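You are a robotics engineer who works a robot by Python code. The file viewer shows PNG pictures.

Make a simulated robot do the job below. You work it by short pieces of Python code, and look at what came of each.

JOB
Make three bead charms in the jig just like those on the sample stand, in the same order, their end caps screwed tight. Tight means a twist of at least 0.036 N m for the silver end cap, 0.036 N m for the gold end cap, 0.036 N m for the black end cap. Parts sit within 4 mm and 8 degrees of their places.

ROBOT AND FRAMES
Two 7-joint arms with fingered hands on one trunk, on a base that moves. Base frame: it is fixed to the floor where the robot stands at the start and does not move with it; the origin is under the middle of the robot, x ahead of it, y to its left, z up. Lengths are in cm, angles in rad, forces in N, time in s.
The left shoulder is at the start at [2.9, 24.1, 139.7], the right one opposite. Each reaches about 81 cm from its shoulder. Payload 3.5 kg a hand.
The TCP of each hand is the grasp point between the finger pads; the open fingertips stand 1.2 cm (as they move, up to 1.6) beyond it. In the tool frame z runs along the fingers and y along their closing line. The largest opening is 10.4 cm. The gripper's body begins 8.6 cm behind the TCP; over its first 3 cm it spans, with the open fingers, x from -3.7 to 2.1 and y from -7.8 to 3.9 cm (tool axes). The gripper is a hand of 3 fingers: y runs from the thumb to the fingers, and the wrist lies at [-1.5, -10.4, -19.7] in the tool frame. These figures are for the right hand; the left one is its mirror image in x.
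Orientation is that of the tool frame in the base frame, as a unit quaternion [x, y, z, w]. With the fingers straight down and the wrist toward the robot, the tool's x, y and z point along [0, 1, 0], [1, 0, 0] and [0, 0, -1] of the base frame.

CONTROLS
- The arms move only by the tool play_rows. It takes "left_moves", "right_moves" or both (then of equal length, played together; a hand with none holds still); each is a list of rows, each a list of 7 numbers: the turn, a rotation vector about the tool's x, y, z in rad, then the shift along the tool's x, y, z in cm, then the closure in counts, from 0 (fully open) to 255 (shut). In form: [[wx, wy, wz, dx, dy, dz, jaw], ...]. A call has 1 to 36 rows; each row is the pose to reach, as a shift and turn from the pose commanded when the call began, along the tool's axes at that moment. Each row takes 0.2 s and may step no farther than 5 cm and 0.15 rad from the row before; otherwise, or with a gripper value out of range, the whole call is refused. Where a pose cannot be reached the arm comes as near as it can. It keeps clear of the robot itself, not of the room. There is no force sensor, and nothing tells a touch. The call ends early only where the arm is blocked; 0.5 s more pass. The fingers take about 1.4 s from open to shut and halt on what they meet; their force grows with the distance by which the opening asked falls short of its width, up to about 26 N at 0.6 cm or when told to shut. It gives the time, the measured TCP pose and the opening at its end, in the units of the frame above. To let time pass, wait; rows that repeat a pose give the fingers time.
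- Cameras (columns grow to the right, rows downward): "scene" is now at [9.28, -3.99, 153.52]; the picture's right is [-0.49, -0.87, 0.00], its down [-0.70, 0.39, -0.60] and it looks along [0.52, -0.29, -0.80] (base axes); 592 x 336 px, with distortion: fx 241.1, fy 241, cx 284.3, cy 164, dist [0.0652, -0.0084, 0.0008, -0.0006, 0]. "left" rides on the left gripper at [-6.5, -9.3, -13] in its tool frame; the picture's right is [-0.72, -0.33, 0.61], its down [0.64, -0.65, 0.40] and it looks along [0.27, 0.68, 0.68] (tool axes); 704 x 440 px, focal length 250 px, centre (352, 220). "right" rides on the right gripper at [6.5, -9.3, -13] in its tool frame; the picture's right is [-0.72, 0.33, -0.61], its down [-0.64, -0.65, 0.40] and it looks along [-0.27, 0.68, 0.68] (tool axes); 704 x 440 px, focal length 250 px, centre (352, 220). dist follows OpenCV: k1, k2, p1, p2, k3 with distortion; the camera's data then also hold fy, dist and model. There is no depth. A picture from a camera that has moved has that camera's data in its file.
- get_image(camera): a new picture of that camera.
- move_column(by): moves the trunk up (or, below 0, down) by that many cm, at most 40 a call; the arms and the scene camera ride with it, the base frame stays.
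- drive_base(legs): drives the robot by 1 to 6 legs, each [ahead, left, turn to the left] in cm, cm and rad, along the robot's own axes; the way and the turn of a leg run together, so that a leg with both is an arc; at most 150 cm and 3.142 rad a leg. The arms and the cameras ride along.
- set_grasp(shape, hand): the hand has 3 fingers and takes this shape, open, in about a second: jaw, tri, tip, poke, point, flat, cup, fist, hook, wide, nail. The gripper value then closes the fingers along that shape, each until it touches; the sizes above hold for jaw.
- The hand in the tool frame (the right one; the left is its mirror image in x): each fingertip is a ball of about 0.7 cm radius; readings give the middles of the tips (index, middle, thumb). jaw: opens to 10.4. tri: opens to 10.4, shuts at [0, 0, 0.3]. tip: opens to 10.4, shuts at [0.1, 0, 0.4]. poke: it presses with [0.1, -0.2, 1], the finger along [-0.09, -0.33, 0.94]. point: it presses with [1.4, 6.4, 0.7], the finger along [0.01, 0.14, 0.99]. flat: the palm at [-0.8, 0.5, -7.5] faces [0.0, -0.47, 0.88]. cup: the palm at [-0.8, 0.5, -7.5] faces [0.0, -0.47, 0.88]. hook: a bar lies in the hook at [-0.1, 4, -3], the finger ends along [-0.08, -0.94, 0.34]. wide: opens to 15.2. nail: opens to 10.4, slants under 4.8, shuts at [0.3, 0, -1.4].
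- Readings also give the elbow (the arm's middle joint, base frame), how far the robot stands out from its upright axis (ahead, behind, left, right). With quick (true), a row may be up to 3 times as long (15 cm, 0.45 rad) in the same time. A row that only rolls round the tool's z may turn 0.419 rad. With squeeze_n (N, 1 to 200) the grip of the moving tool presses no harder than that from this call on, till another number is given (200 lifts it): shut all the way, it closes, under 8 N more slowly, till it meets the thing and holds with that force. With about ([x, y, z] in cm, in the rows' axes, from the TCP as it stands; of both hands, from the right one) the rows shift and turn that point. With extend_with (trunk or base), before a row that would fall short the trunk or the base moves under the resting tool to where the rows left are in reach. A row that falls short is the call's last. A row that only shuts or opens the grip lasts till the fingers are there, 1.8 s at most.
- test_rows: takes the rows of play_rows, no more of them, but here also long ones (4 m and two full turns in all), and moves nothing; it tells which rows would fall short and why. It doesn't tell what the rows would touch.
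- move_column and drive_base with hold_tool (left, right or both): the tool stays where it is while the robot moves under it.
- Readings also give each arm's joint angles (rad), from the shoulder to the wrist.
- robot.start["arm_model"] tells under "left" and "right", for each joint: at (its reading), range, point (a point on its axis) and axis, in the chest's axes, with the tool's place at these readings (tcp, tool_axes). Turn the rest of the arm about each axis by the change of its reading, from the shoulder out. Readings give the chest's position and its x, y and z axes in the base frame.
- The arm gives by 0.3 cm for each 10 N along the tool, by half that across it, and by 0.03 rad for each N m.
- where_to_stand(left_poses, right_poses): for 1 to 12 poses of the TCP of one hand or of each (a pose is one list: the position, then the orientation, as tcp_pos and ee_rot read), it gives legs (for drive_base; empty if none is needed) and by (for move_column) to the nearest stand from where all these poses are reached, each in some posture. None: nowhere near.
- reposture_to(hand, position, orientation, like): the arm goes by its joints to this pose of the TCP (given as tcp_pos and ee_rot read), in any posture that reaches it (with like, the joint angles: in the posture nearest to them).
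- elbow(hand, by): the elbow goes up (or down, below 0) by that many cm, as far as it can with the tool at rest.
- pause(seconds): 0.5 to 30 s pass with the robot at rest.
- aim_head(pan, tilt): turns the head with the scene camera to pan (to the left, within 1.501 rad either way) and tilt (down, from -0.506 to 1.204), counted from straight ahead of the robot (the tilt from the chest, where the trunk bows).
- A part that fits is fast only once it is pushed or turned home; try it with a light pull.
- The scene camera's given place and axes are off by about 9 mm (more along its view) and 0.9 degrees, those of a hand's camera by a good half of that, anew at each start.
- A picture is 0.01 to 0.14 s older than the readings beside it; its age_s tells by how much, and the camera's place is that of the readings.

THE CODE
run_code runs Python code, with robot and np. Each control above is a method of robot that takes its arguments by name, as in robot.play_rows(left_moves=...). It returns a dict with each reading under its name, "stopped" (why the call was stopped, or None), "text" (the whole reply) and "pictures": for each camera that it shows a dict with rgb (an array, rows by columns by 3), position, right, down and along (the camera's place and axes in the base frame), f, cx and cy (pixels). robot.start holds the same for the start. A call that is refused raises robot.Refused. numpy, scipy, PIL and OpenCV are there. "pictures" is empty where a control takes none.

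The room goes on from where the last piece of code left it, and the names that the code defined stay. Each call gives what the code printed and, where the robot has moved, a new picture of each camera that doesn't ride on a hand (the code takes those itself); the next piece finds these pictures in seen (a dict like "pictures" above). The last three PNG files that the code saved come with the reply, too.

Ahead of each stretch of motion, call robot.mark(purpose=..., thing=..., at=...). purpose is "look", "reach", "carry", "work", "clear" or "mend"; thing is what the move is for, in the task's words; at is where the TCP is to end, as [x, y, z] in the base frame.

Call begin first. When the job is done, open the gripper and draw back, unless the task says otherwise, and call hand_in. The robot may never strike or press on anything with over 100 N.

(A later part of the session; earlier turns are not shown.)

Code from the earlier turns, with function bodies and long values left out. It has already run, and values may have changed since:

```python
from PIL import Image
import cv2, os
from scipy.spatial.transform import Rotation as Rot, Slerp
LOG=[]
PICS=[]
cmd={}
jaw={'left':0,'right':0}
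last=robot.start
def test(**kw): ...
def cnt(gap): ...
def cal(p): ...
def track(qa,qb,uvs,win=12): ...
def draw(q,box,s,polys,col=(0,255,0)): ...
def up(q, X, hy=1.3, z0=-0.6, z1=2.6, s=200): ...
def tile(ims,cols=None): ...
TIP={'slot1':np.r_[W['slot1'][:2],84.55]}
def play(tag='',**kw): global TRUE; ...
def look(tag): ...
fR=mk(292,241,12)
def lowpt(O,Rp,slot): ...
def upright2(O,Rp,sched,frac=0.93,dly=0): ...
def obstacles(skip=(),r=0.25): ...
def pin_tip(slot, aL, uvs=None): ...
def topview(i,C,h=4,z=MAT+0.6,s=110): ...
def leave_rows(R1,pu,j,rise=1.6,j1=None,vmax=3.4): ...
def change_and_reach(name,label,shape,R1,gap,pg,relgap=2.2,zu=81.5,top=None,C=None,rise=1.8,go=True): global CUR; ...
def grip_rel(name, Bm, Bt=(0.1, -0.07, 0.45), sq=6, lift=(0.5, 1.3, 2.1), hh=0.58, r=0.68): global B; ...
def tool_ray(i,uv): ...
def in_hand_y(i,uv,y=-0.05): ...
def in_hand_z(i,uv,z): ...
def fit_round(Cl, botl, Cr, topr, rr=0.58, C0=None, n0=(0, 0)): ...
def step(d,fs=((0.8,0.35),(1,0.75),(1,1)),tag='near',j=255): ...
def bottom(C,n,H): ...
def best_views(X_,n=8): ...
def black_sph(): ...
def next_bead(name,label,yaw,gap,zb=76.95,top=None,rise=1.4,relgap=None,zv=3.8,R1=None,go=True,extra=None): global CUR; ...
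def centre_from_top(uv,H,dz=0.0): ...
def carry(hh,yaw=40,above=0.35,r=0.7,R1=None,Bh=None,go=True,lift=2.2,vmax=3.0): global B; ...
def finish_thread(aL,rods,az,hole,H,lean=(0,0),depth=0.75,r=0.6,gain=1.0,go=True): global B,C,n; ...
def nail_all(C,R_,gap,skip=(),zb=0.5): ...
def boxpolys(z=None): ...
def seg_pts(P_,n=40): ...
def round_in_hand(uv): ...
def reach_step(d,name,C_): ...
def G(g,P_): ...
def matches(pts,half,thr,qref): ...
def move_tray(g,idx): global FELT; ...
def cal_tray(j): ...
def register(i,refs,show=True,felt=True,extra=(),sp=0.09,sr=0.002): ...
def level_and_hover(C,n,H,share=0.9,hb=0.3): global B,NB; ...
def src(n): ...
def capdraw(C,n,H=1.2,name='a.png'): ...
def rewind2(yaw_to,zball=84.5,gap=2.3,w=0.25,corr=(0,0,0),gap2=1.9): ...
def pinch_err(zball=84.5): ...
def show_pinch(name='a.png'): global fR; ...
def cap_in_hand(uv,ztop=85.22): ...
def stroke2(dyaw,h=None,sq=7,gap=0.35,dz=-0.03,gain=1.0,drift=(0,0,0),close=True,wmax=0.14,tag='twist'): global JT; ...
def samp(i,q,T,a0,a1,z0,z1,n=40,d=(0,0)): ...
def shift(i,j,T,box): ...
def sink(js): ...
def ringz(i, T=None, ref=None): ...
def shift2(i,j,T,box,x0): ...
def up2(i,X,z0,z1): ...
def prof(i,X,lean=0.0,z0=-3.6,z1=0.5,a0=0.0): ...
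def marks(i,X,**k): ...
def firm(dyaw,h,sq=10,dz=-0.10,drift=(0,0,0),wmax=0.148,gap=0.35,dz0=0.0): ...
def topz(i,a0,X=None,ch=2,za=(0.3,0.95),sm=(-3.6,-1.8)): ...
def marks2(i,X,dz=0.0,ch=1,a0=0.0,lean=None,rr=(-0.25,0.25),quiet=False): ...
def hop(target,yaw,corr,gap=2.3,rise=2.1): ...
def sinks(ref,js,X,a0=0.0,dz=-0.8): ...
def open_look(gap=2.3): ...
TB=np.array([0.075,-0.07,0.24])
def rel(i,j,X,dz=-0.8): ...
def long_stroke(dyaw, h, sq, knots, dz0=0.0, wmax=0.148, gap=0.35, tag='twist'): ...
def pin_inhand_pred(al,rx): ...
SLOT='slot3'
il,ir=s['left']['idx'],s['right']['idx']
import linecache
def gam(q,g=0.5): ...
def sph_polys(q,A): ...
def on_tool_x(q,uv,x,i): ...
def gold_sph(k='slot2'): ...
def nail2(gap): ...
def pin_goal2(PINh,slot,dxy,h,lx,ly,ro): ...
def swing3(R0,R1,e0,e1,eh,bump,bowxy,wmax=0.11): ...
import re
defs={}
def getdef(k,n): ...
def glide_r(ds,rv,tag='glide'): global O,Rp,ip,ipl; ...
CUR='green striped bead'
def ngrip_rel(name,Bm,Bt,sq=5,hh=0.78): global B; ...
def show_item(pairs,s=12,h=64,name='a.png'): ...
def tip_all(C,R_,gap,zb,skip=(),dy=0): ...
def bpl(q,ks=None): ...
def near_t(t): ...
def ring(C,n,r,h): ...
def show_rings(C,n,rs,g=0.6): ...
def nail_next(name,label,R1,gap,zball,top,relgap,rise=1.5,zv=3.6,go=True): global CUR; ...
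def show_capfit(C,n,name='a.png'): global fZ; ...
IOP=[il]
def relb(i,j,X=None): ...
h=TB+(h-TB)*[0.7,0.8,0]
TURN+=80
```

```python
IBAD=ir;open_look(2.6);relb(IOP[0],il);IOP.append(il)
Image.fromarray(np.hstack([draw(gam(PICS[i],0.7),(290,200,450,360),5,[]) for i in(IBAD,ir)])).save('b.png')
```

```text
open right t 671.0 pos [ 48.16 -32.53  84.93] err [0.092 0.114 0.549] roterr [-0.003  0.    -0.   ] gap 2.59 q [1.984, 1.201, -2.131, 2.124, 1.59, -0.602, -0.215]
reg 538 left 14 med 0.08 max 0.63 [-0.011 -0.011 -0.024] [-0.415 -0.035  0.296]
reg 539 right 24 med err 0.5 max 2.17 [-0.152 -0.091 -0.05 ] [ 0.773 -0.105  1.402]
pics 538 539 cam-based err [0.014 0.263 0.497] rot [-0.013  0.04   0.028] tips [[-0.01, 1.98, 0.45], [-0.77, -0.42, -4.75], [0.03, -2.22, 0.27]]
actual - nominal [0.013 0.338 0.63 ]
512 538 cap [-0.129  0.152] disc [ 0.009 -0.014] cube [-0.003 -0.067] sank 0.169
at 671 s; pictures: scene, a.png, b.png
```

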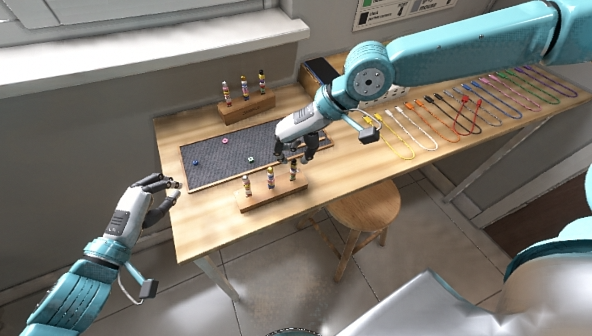

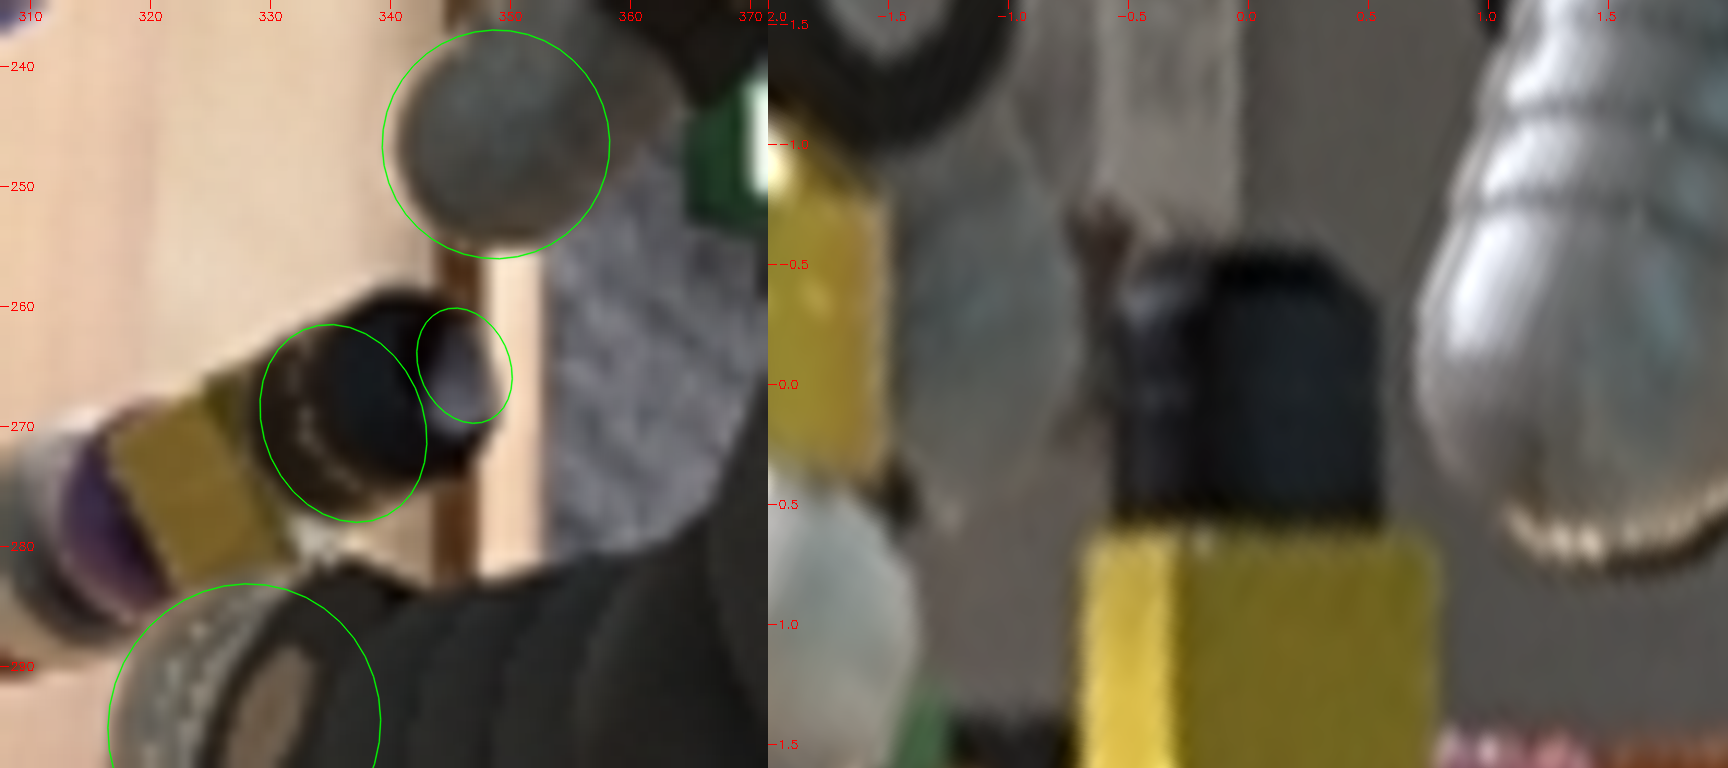

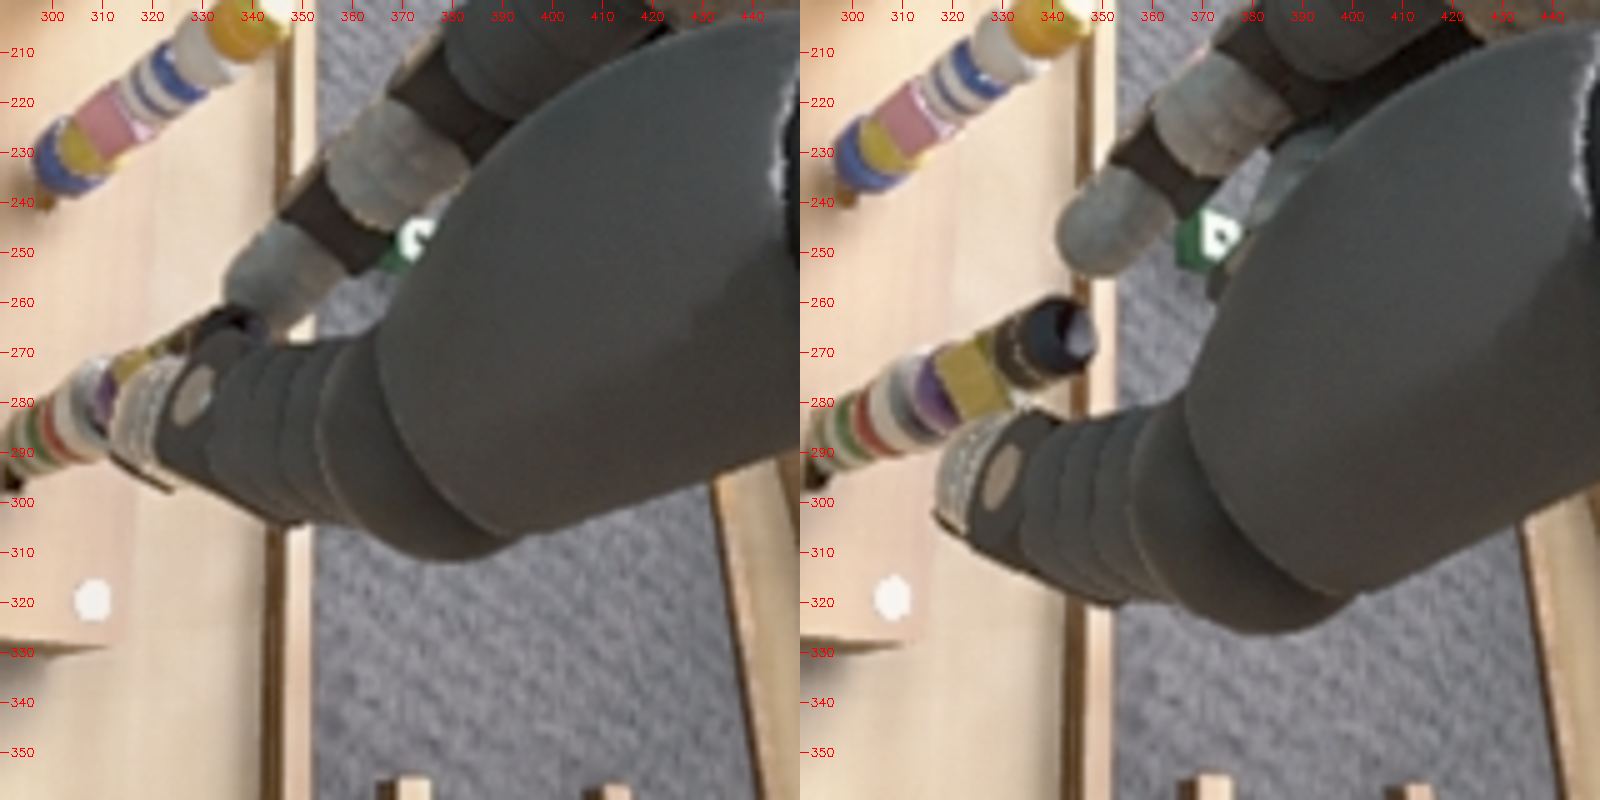

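```python
h=cap_in_hand(fR(457,379),85.12);h=TB+(h-TB)*[0.8,0.8,0]
long_stroke(-78,h,7,[(1.0,(0.02,0.12,-0.06))],dz0=-0.1);show_pinch();print(last['right_finger_gap']);TURN+=78
```

```text
cap rel TIP [ 0.01 -0.05] in hand [-0.08  0.01  0.24] want [ 0.075 -0.07   0.24 ]
every row is in reach
right fingertips at the last pose, as now bent (base frame): [[50.2, -33.1, 84.2], [47.7, -33.2, 89.4], [46.3, -31.8, 84.4]]
twist right t 674.8 pos [ 48.2  -32.63  84.7 ] err [0.031 0.029 0.488] roterr [-0.001 -0.007  0.   ] gap 0.55 q [1.78, 0.97, -1.944, 2.417, 0.67, -1.499, 1.897]
reg 540 left 13 med 0.11 max 1.63 [-0.016 -0.01  -0.042] [0.065 0.188 0.149]
reg 541 right 226 med err 0.18 max 3.11 [-0.01   0.055  0.049] [1.215 3.11  0.003]
pics 540 541 cam-based err [-0.018  0.102  0.418] rot [-0.324 -0.444 -0.063] tips [[0.19, 0.43, 0.21], [-0.8, -0.15, -5.85], [-0.32, -0.29, 0.06]]
actual - nominal [-0.015  0.169  0.544]
pinch rel axis [-0.03 -0.1  -0.11] in tool [-0.1   0.    0.11]
0.55
at 675 s; pictures: scene, a.png
```

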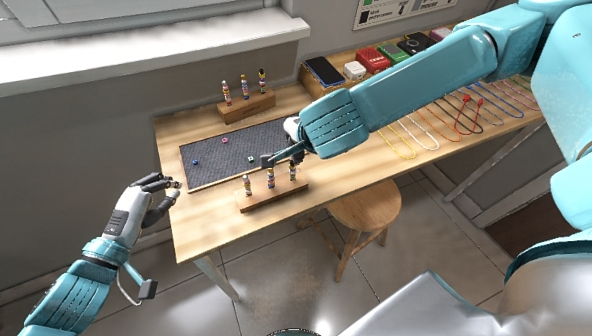

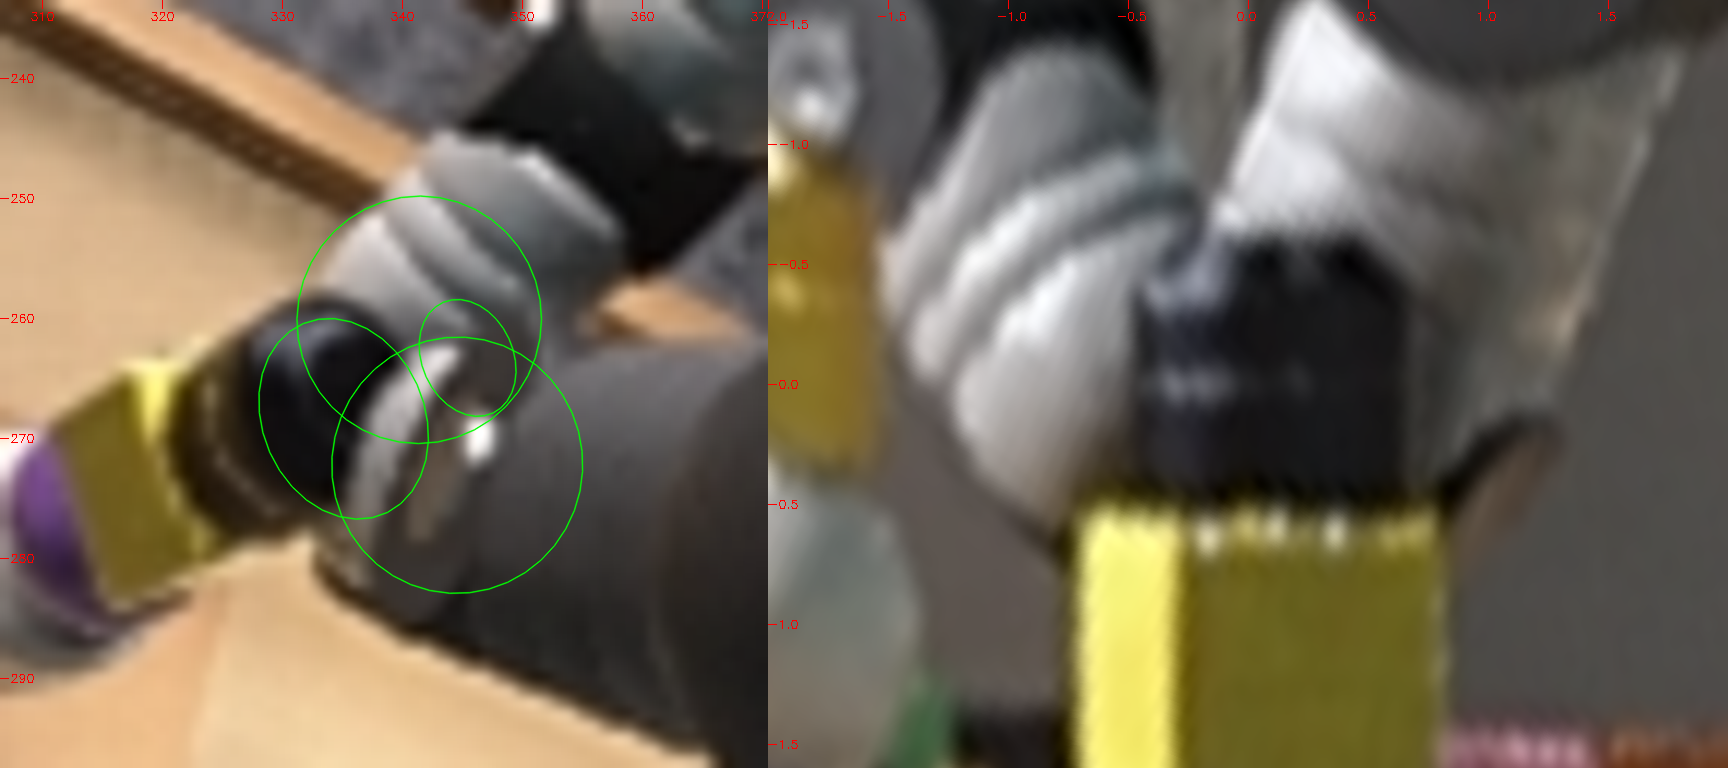

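```python
open_look();relb(532,il);relb(IOP[0],il);IOP.append(il)
Image.fromarray(np.hstack([up(gam(cal(i),0.7),TIP[SLOT],hy=0.9,z0=-2.0,z1=1.0,s=200) for i in(512,516,524,528,532,534,538,il)][:8])[:,:1990]).save('b.png')
```

```text
open right t 675.9 pos [ 48.32 -32.56  84.72] err [0.156 0.132 0.525] roterr [0.006 0.005 0.001] gap 2.39 q [1.778, 0.969, -1.943, 2.416, 0.67, -1.499, 1.895]
reg 542 left 13 med 0.09 max 0.77 [-0.006 -0.005 -0.015] [-0.19  -0.052 -0.099]
reg 543 right 222 med err 0.18 max 3.13 [-0.046  0.068 -0.012] [1.094 3.583 2.022]
pics 542 543 cam-based err [0.045 0.245 0.43 ] rot [0.029 0.048 0.102] tips [[0.0, 1.93, 0.41], [-0.85, -0.33, -4.9], [-0.02, -1.98, 0.3]]
actual - nominal [0.042 0.279 0.539]
532 542 cap [ 0.265 -0.007] disc [ 0.118 -0.021] cube [ 0.19  -0.006] sank 0.007
512 542 cap [ 0.256 -0.123] disc [ 0.151 -0.031] cube [ 0.225 -0.035] sank -0.099
at 676 s; pictures: scene, a.png, b.png
```

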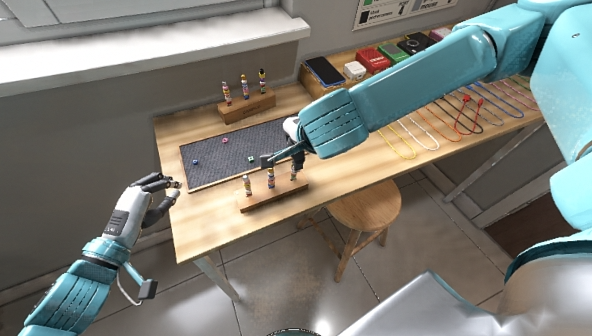

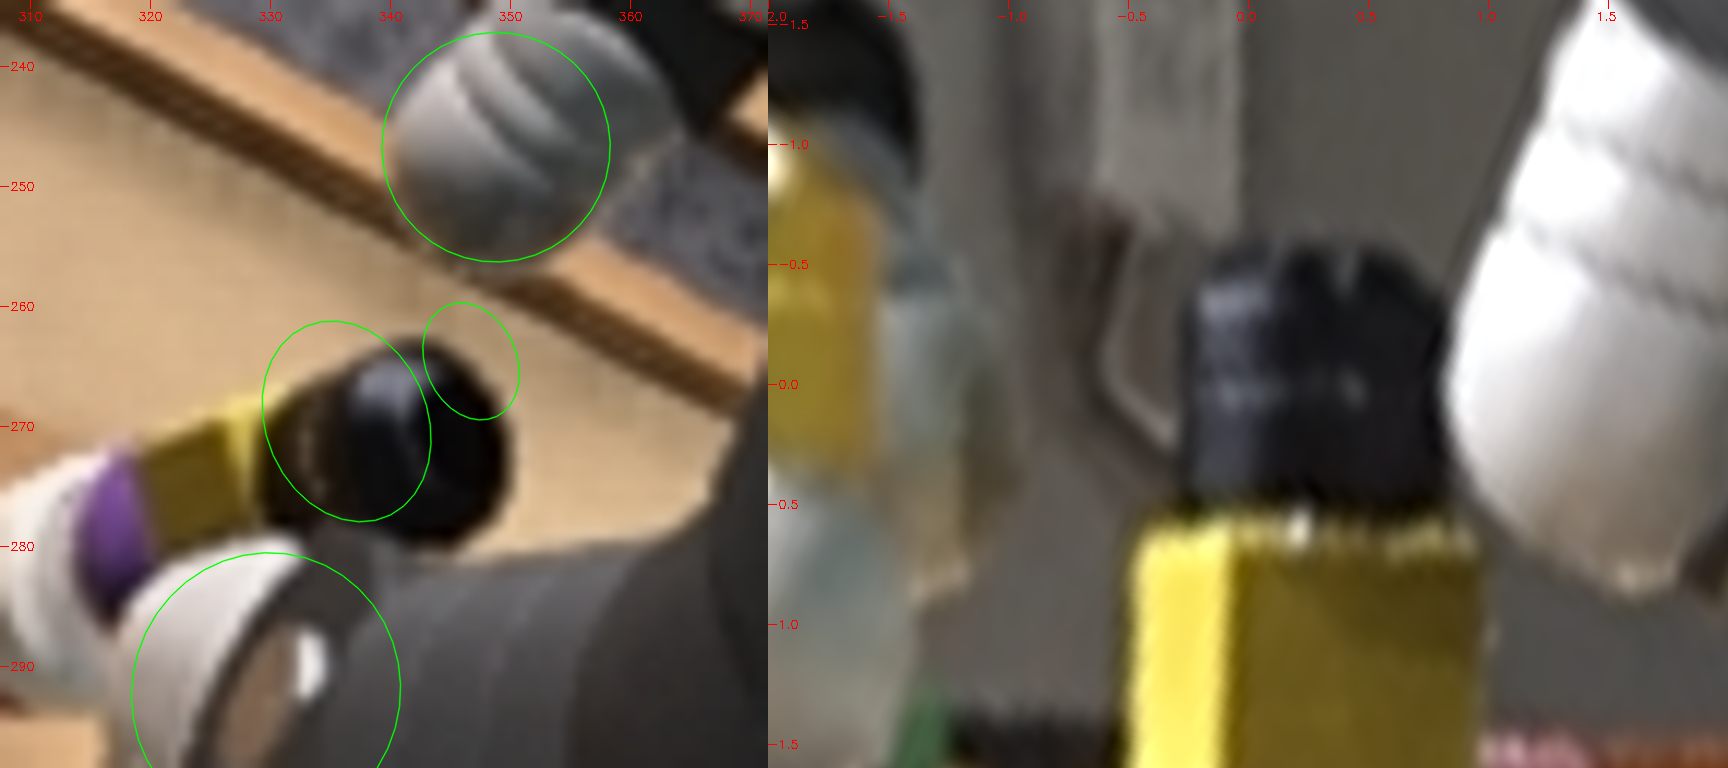

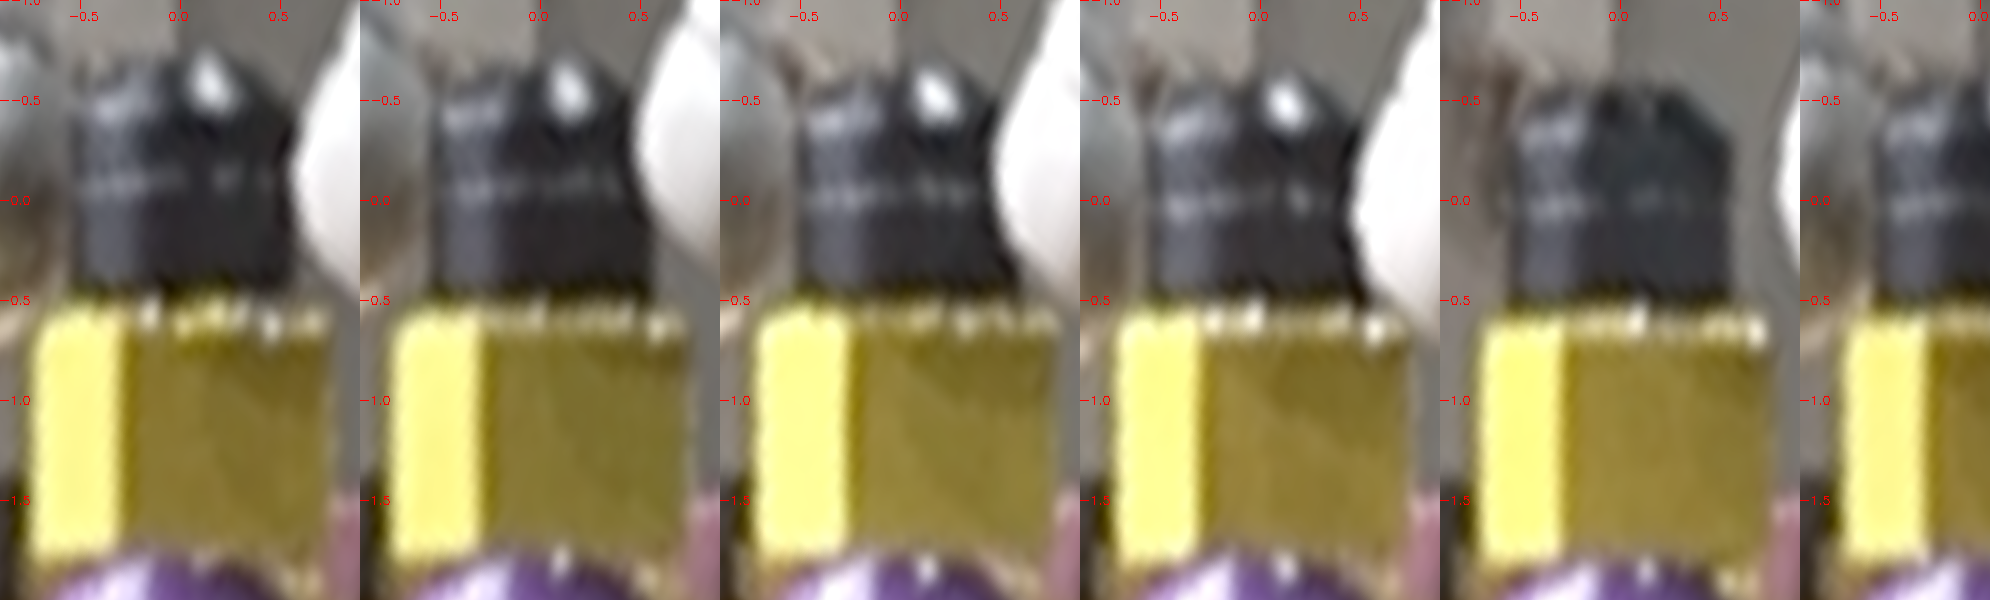

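```python
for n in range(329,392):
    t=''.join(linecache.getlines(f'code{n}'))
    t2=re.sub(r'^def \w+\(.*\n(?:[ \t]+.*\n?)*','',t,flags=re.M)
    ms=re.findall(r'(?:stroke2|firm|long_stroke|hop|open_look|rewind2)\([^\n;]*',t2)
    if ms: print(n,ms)
for k,t in enumerate(LOG):
    r=t[1]
    if t[0]=='twist' and r['t']>360:
        f=np.array(r['right_fingertips']);Rm=t[2]['right'][1];print(k,round(r['t']),np.round(r['right_tcp_pos'],1),'yaw %.0f'%np.degrees(np.arctan2(Rm[1,1],Rm[0,1])),r['right_finger_gap'],f[0],f[2],round(float(np.linalg.norm(f[0]-f[2])),2))
```

```text
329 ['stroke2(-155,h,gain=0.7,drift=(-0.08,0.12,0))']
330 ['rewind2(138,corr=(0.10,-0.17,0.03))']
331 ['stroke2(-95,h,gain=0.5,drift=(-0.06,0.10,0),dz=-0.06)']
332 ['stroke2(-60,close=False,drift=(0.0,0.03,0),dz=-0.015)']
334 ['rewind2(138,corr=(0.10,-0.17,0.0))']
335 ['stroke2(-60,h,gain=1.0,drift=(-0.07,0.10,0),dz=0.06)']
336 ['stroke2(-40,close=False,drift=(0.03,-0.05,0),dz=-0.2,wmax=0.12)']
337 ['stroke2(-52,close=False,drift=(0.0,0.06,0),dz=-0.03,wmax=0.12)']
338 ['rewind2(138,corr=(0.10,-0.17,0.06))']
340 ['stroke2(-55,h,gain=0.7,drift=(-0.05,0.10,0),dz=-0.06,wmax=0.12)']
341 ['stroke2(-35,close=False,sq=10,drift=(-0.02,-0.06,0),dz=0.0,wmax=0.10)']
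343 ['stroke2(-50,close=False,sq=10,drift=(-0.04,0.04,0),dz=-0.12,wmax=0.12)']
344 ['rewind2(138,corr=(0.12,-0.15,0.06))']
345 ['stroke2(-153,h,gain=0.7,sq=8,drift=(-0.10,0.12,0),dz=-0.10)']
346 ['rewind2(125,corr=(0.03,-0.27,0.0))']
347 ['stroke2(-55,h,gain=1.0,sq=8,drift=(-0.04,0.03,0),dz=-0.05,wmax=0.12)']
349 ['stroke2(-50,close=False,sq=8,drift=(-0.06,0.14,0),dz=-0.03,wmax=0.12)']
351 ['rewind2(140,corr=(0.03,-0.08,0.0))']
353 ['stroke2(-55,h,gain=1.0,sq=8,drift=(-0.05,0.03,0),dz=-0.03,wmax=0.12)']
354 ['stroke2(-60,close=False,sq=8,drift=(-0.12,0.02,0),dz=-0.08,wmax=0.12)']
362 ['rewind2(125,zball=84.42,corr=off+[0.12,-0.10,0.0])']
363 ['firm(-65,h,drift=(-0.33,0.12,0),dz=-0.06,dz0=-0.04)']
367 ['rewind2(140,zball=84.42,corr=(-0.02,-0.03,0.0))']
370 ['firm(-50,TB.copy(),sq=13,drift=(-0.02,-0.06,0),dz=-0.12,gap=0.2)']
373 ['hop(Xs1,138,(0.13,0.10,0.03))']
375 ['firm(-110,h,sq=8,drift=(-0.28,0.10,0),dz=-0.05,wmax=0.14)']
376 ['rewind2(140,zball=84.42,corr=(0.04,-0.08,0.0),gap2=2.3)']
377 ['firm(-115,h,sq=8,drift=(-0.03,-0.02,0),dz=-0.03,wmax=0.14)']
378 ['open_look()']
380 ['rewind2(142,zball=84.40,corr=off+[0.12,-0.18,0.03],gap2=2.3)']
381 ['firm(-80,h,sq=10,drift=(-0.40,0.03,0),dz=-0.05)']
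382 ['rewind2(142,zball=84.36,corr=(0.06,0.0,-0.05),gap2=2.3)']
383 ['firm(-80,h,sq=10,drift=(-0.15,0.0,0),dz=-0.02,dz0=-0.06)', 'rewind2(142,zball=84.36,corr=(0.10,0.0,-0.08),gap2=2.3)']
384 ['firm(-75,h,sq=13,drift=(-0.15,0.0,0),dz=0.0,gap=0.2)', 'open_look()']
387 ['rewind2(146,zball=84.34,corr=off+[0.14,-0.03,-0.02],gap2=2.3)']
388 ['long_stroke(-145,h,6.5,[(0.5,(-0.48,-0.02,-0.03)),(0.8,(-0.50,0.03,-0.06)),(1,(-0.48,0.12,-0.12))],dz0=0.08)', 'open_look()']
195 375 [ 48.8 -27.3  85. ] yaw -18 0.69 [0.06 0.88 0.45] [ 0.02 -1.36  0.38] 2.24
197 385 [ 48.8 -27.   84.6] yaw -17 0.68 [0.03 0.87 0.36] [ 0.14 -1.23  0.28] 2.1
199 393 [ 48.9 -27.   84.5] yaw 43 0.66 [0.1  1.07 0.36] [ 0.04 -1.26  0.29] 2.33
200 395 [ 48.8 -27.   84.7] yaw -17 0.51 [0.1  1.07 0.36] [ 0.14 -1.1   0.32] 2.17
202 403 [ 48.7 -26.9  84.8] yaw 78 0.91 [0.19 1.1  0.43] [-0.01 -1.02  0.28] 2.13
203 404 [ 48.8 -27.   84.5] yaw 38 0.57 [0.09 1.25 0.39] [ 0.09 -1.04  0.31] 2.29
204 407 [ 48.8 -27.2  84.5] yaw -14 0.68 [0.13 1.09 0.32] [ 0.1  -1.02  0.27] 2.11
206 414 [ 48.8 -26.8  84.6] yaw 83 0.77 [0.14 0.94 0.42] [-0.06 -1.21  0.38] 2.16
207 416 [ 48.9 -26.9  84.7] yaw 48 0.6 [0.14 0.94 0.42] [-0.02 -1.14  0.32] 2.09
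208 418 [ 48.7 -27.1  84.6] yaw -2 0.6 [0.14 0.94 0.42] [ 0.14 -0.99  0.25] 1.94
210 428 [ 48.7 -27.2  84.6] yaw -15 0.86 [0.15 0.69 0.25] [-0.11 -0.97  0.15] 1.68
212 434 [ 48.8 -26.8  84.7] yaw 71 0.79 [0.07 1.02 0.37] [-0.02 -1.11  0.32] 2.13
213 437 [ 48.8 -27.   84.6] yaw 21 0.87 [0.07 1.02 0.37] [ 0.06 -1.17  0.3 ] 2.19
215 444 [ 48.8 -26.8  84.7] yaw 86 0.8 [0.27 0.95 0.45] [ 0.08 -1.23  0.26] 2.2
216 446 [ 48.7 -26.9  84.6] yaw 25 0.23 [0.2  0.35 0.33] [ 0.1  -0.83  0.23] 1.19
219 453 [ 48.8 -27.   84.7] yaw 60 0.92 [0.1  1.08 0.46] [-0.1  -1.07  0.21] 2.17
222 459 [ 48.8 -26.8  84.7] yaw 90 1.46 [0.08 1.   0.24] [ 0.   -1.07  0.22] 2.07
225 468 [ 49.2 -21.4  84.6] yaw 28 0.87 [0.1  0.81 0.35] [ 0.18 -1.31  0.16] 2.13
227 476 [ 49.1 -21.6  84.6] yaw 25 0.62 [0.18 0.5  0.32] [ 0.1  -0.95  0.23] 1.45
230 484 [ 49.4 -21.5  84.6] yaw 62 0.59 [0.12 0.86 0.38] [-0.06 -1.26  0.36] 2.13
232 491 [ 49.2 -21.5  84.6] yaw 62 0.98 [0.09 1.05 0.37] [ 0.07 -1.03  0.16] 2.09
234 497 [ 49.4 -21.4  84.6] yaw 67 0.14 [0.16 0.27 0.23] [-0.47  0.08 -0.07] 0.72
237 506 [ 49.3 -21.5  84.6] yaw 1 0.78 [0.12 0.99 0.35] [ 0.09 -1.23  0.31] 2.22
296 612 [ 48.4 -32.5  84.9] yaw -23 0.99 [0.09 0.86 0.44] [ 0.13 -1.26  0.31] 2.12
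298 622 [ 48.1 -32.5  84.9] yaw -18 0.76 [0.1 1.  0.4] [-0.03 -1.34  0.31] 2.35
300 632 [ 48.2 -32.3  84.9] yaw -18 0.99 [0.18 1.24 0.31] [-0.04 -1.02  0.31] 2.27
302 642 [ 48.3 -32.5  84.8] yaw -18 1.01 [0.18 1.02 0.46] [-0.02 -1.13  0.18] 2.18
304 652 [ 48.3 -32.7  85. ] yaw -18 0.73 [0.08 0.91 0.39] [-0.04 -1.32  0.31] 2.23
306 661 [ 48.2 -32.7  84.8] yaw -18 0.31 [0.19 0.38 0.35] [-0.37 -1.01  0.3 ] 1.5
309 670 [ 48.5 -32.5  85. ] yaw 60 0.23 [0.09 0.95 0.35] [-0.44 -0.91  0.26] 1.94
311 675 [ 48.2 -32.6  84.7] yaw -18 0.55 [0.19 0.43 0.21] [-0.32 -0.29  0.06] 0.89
at 676 s; pictures: none, as the robot has not moved
```

```python
tw_ids=[p['idx'] for p in PICS if p['cam']=='right' and p['tag']=='twist' and p['read']['t']>360];print([(i,round(PICS[i]['read']['t'])) for i in tw_ids])
ims=[]
for i in tw_ids:
    im=draw(gam(PICS[i],0.65),(312,240,362,300),5,[]).copy();cv2.putText(im,'%d t%d'%(i,PICS[i]['read']['t']),(95,292),0,0.6,(0,255,255),2);ims.append(im)
while len(ims)%7: ims.append(np.zeros_like(ims[0]))
Image.fromarray(np.vstack([np.hstack(ims[k:k+7]) for k in range(0,len(ims),7)])).save('a.png');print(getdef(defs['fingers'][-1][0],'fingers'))
```

```text
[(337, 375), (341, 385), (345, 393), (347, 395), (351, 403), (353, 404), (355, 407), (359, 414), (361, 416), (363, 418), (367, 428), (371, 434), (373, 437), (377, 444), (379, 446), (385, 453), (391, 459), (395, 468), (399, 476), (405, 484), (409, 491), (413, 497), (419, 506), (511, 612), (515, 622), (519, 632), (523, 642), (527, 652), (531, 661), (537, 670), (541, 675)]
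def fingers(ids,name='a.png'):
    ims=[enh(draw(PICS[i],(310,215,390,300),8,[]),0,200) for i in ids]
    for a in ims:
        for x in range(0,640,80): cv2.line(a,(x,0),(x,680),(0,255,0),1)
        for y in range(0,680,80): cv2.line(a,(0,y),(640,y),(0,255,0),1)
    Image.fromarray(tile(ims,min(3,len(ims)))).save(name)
at 676 s; pictures: a.png
```

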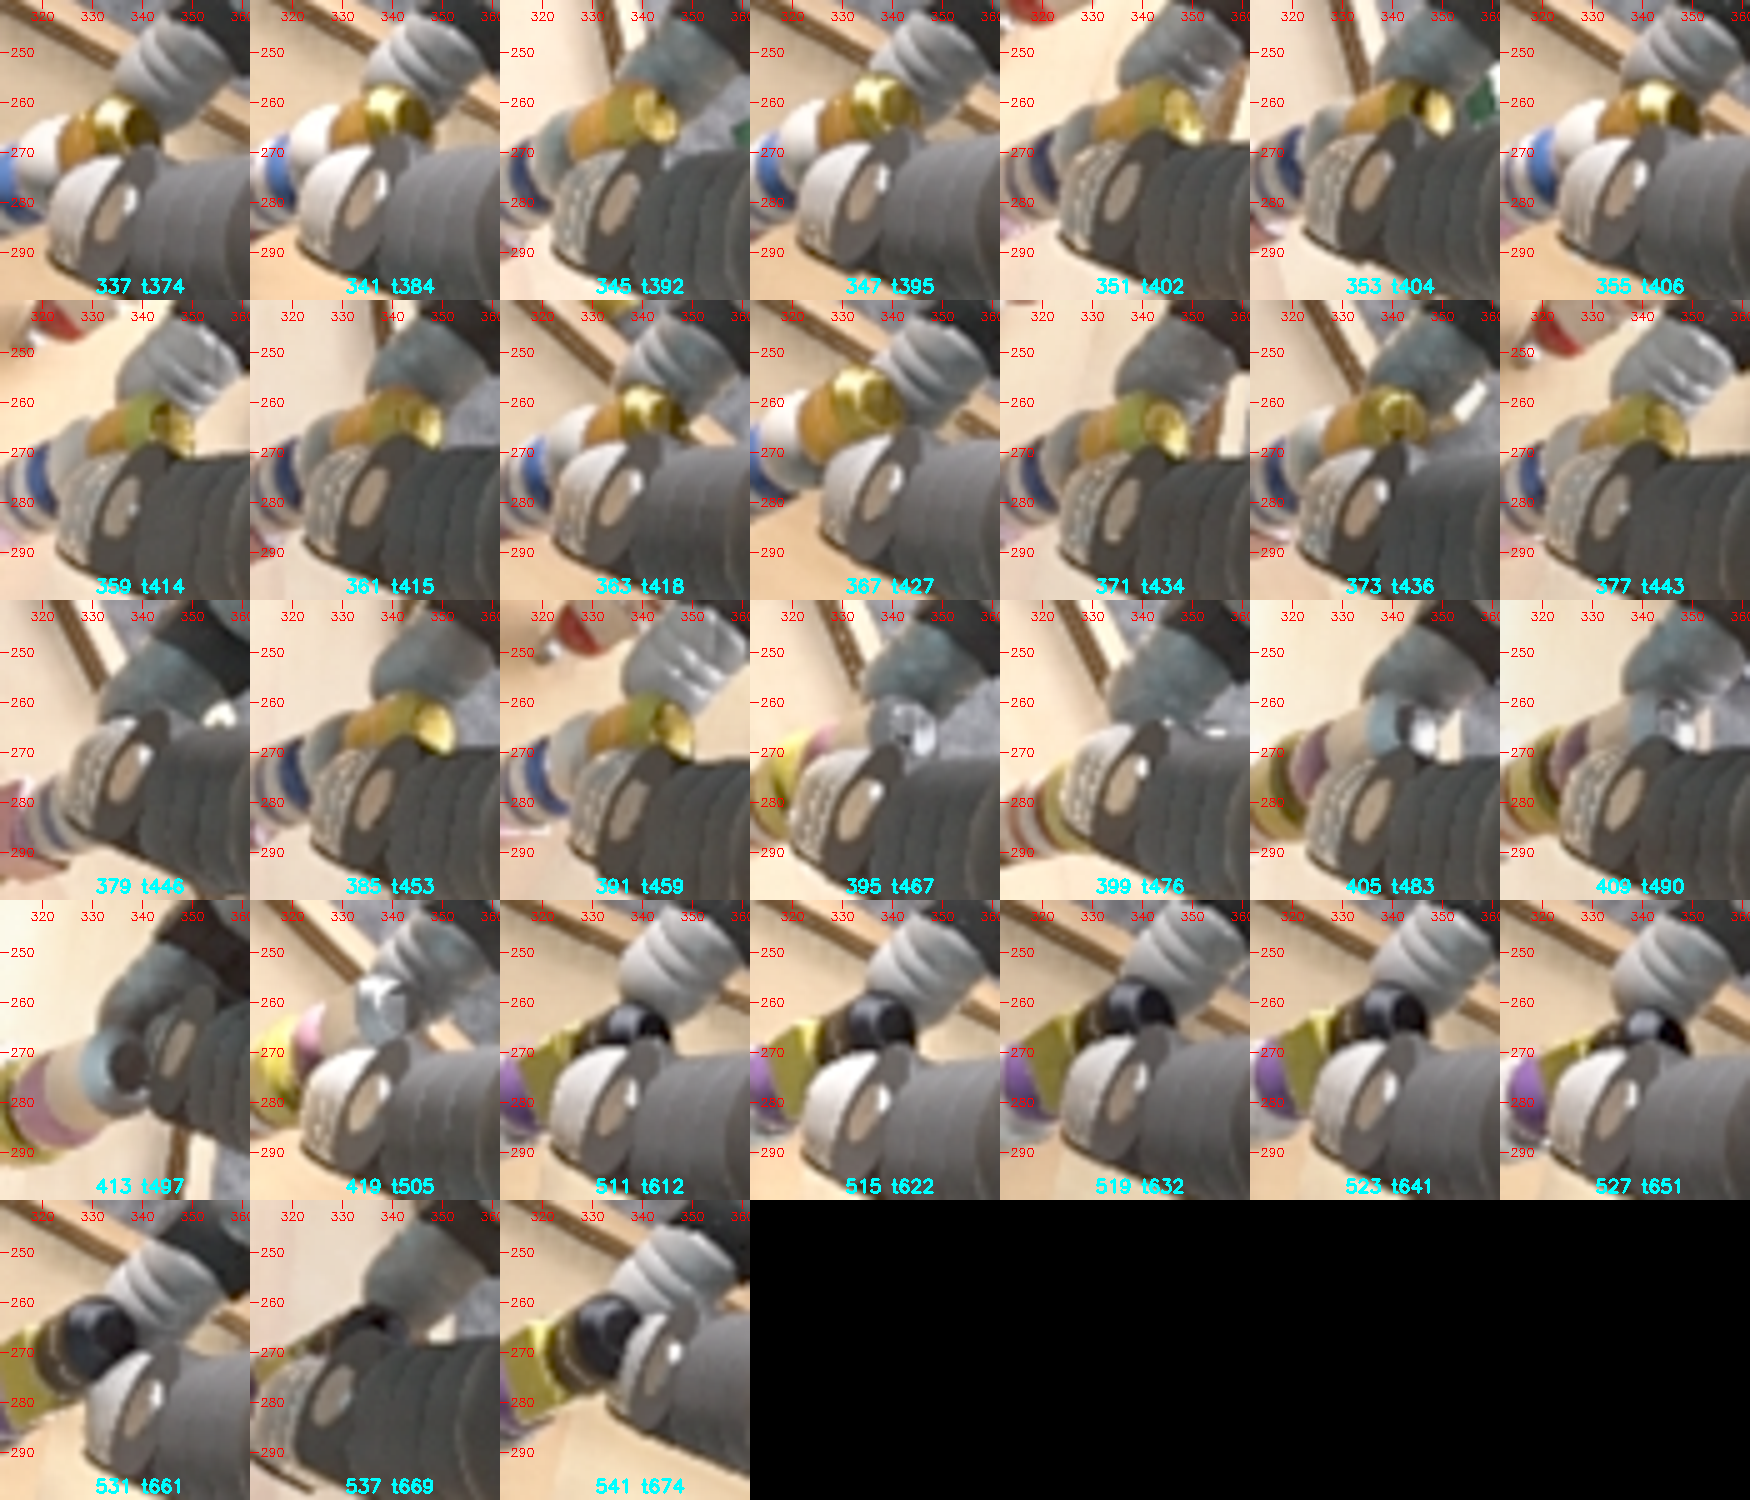

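```python
rewind2(147,zball=84.5,corr=(-0.15,-0.15,0),gap2=2.3);show_pinch();IOP.append(il);relb(IOP[0],il);relb(534,il)
```

```text
every row is in reach
right fingertips at the last pose, as now bent (base frame): [[46.4, -31.4, 84.4], [48.9, -32.0, 89.6], [49.7, -33.5, 84.5]]
rewind right t 679.4 pos [ 48.08 -32.49  84.73] err [0.145 0.149 0.42 ] roterr [ 0.004  0.006 -0.   ] gap 2.43 q [1.777, 0.789, -1.869, 1.559, 2.222, -1.473, -1.93]
reg 544 left 12 med 0.08 max 0.19 [0.018 0.009 0.007] [-0.1    0.039 -0.84 ]
reg 545 right 75 med err 0.75 max 2.63 [-0.045 -0.079  0.109] [ 1.315 -3.922 -1.57 ]
pics 544 545 cam-based err [-0.031  0.269  0.416] rot [0.056 0.297 0.22 ] tips [[0.0, 1.93, 0.41], [-0.85, -0.33, -4.9], [-0.01, -1.93, 0.33]]
actual - nominal [-0.023  0.324  0.523]
pinch rel axis [-0.22 -0.1  -0.02] in tool [0.2  0.12 0.02]
512 544 cap [ 0.269 -0.109] disc [ 0.154 -0.03 ] cube [ 0.23  -0.028] sank -0.087
534 544 cap [ 0.265 -0.01 ] disc [ 0.115 -0.02 ] cube [ 0.19  -0.007] sank 0.003
at 679 s; pictures: scene, a.png
```

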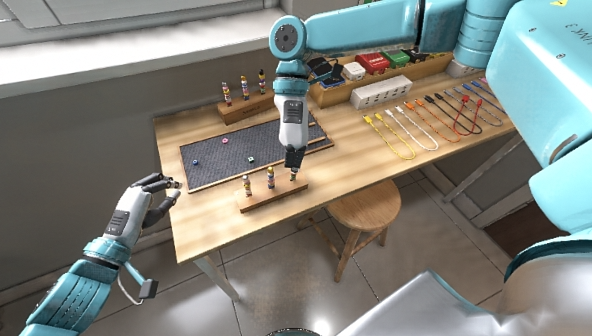

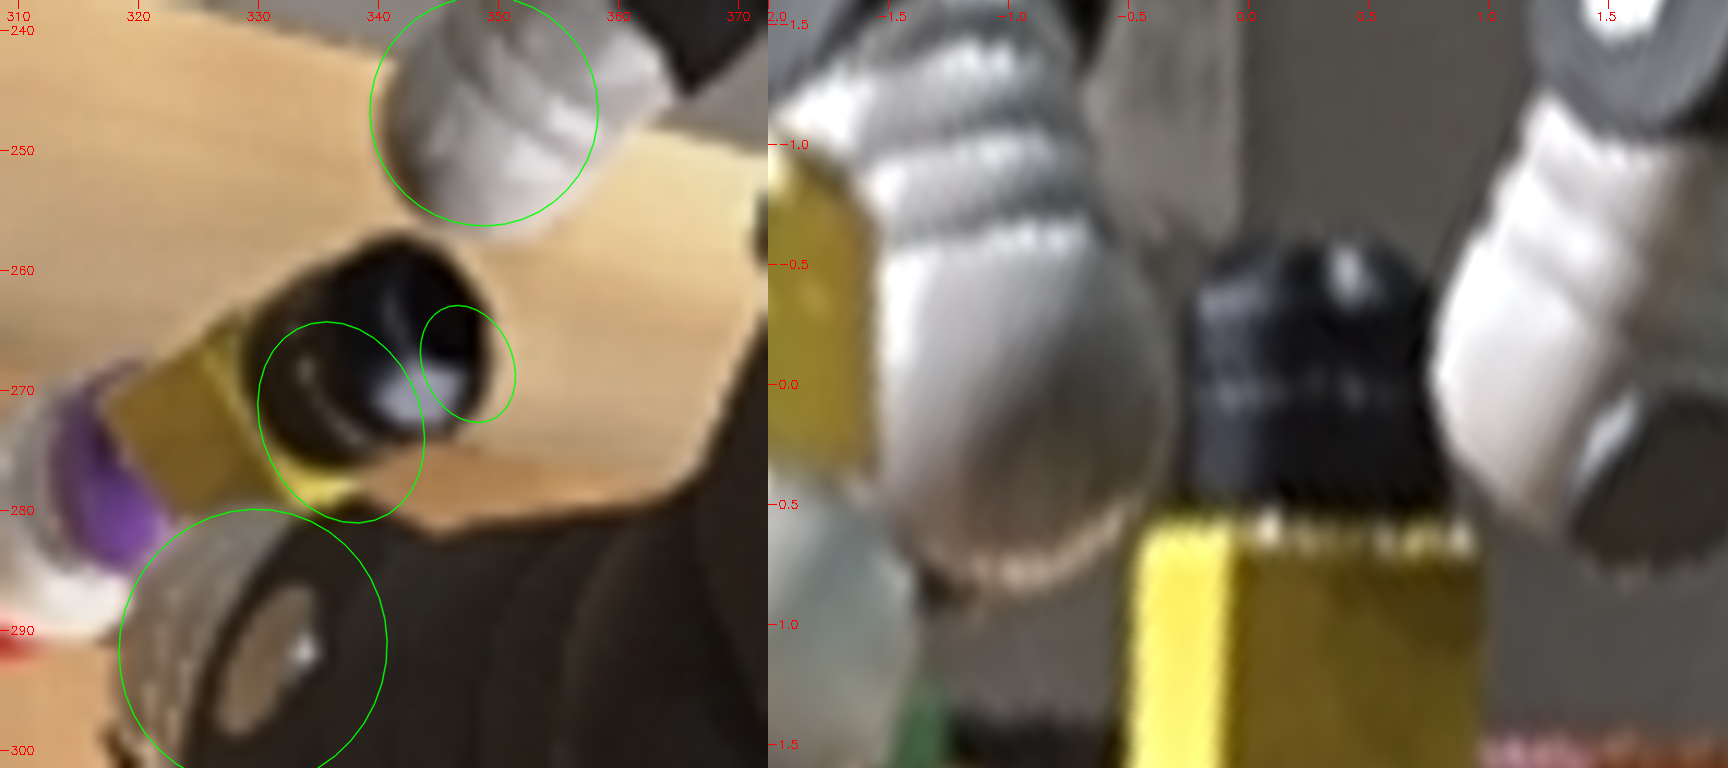

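```python
h=cap_in_hand(fR(450,325),85.12);h=TB+(h-TB)*[0.8,0.8,0]
def tstep(dyaw,drift=(0,0,0),sq=None,wmax=0.14,pre=None,gap=0.35,tag='twist'):
    p0,R0=cmd['right'];j=cnt(gap);P=[];p1=p0
    if pre is not None:
        p1=p0+pre;P=([(p1,R0,jaw['right'])] if np.linalg.norm(pre)>0.05 else [])+[(p1,R0,j)]
    n=max(1,int(np.ceil(abs(np.radians(dyaw))/wmax)));c=p1+R0@TB
    for k in range(1,n+1):
        R_=Rot.from_euler('z',dyaw*k/n,degrees=True).as_matrix()@R0;P.append((c+np.array(drift)*k/n-R_@TB,R_,j))
    r_=test(right=P);assert r_['text'].startswith('every')
    robot.mark(purpose='work',thing=CUR,at=[float(v) for v in P[-1][0]]);play(tag,right=P,**({} if sq is None else dict(squeeze_n=sq)));look(tag);pinch_err();show_pinch()
def bend(ids,name='b.png'):
    ims=[]
    for i in ids:
        im=draw(gam(PICS[i],0.6),(314,240,360,298),10,[]).copy()
        for x in range(65,460,100): cv2.line(im,(x,0),(x,580),(0,255,0),1)
        for y in range(105,580,100): cv2.line(im,(0,y),(460,y),(0,255,0),1)
        ims.append(im)
    Image.fromarray(tile(ims,min(4,len(ims)))).save(name)
    for i in ids[1:]: print(i,'thumb disc, thumb nail, index',track(PICS[ids[0]],PICS[i],np.array([[333.,280.],[324,287],[346,250]]),6).round(2).tolist())
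tstep(0,drift=(0.15,0.02,0),sq=10,pre=cmd['right'][1]@((h-TB)*[1,1,0]));TS=[ir]
```

```text
cap rel TIP [-0.25 -0.02] in hand [0.02 0.   0.24] want [ 0.075 -0.07   0.24 ]
every row is in reach
right fingertips at the last pose, as now bent (base frame): [[46.6, -31.3, 84.4], [49.0, -31.9, 89.6], [49.8, -33.4, 84.5]]
twist right t 681.3 pos [ 48.21 -32.39  84.79] err [0.164 0.15  0.483] roterr [ 0.004 -0.001 -0.004] gap 1.15 q [1.773, 0.785, -1.868, 1.552, 2.224, -1.473, -1.932]
reg 546 left 12 med 0.06 max 1.75 [ 0.005 -0.005 -0.006] [-0.309 -0.002 -0.13 ]
reg 547 right 72 med err 0.72 max 2.66 [-0.1   -0.035  0.117] [ 1.568 -2.989 -1.93 ]
pics 546 547 cam-based err [-0.052  0.249  0.432] rot [ 0.15  -0.092 -0.056] tips [[0.07, 0.96, 0.27], [-0.93, -0.32, -5.39], [-0.09, -1.2, 0.21]]
actual - nominal [-0.057  0.313  0.537]
pinch rel axis [-0.12 -0.02 -0.  ] in tool [0.09 0.09 0.  ]
at 681 s; pictures: scene, a.png
```

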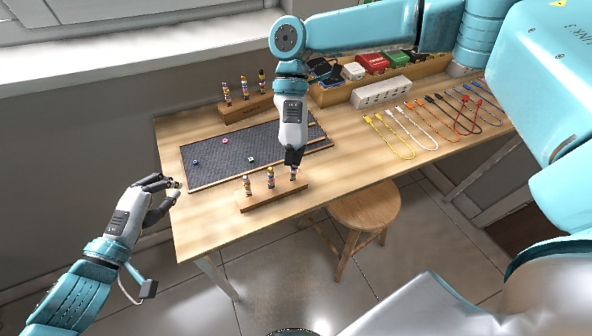

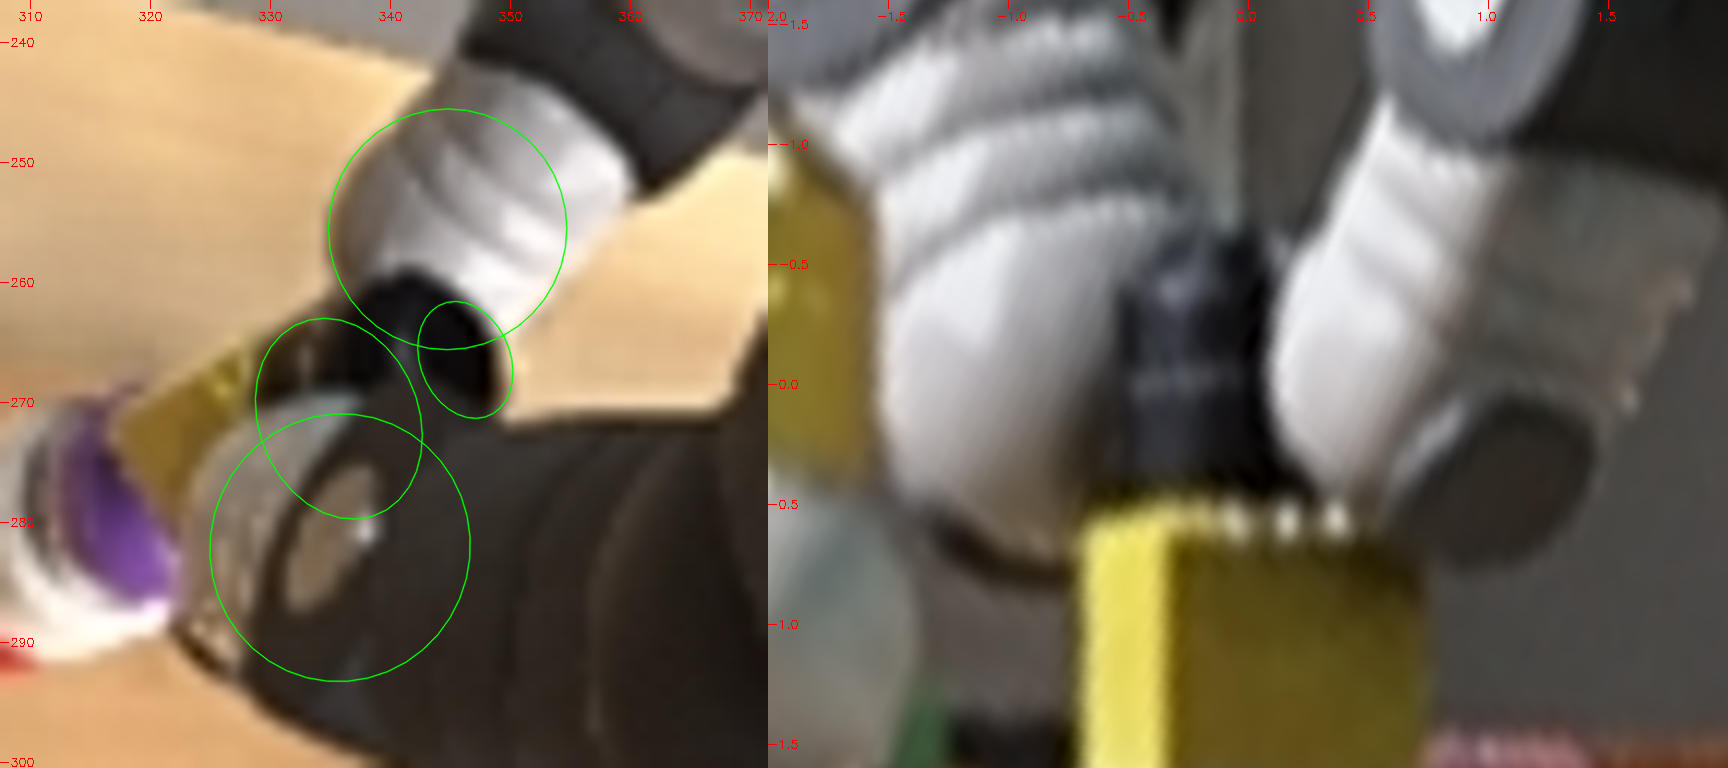

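```python
tstep(-24,drift=(-0.04,0.0,-0.02));TS.append(ir);bend(TS)
```

```text
every row is in reach
right fingertips at the last pose, as now bent (base frame): [[47.5, -31.6, 84.5], [49.1, -32.2, 90.3], [48.8, -33.4, 84.6]]
twist right t 682.5 pos [ 48.25 -32.36  84.74] err [0.209 0.183 0.45 ] roterr [-0.003  0.003 -0.001] gap 1.16 q [1.785, 0.922, -1.88, 1.669, 2.239, -1.236, -1.621]
reg 548 left 13 med 0.14 max 0.79 [-0.019 -0.006 -0.027] [-0.224 -0.005  0.033]
reg 549 right 73 med err 0.13 max 1.67 [-0.029 -0.038 -0.001] [ 2.319 -1.9   -0.391]
pics 548 549 cam-based err [0.05  0.327 0.356] rot [-0.18   0.187  0.07 ] tips [[0.07, 0.96, 0.27], [-0.95, -0.15, -5.8], [-0.05, -1.17, 0.13]]
actual - nominal [0.039 0.39  0.464]
pinch rel axis [-0.07  0.05 -0.09] in tool [0.03 0.08 0.09]
549 thumb disc, thumb nail, index [[1.24, 1.18, 0.98], [1.96, 0.67, 0.96], [0.69, -0.47, 0.94]]
at 683 s; pictures: scene, a.png, b.png
```

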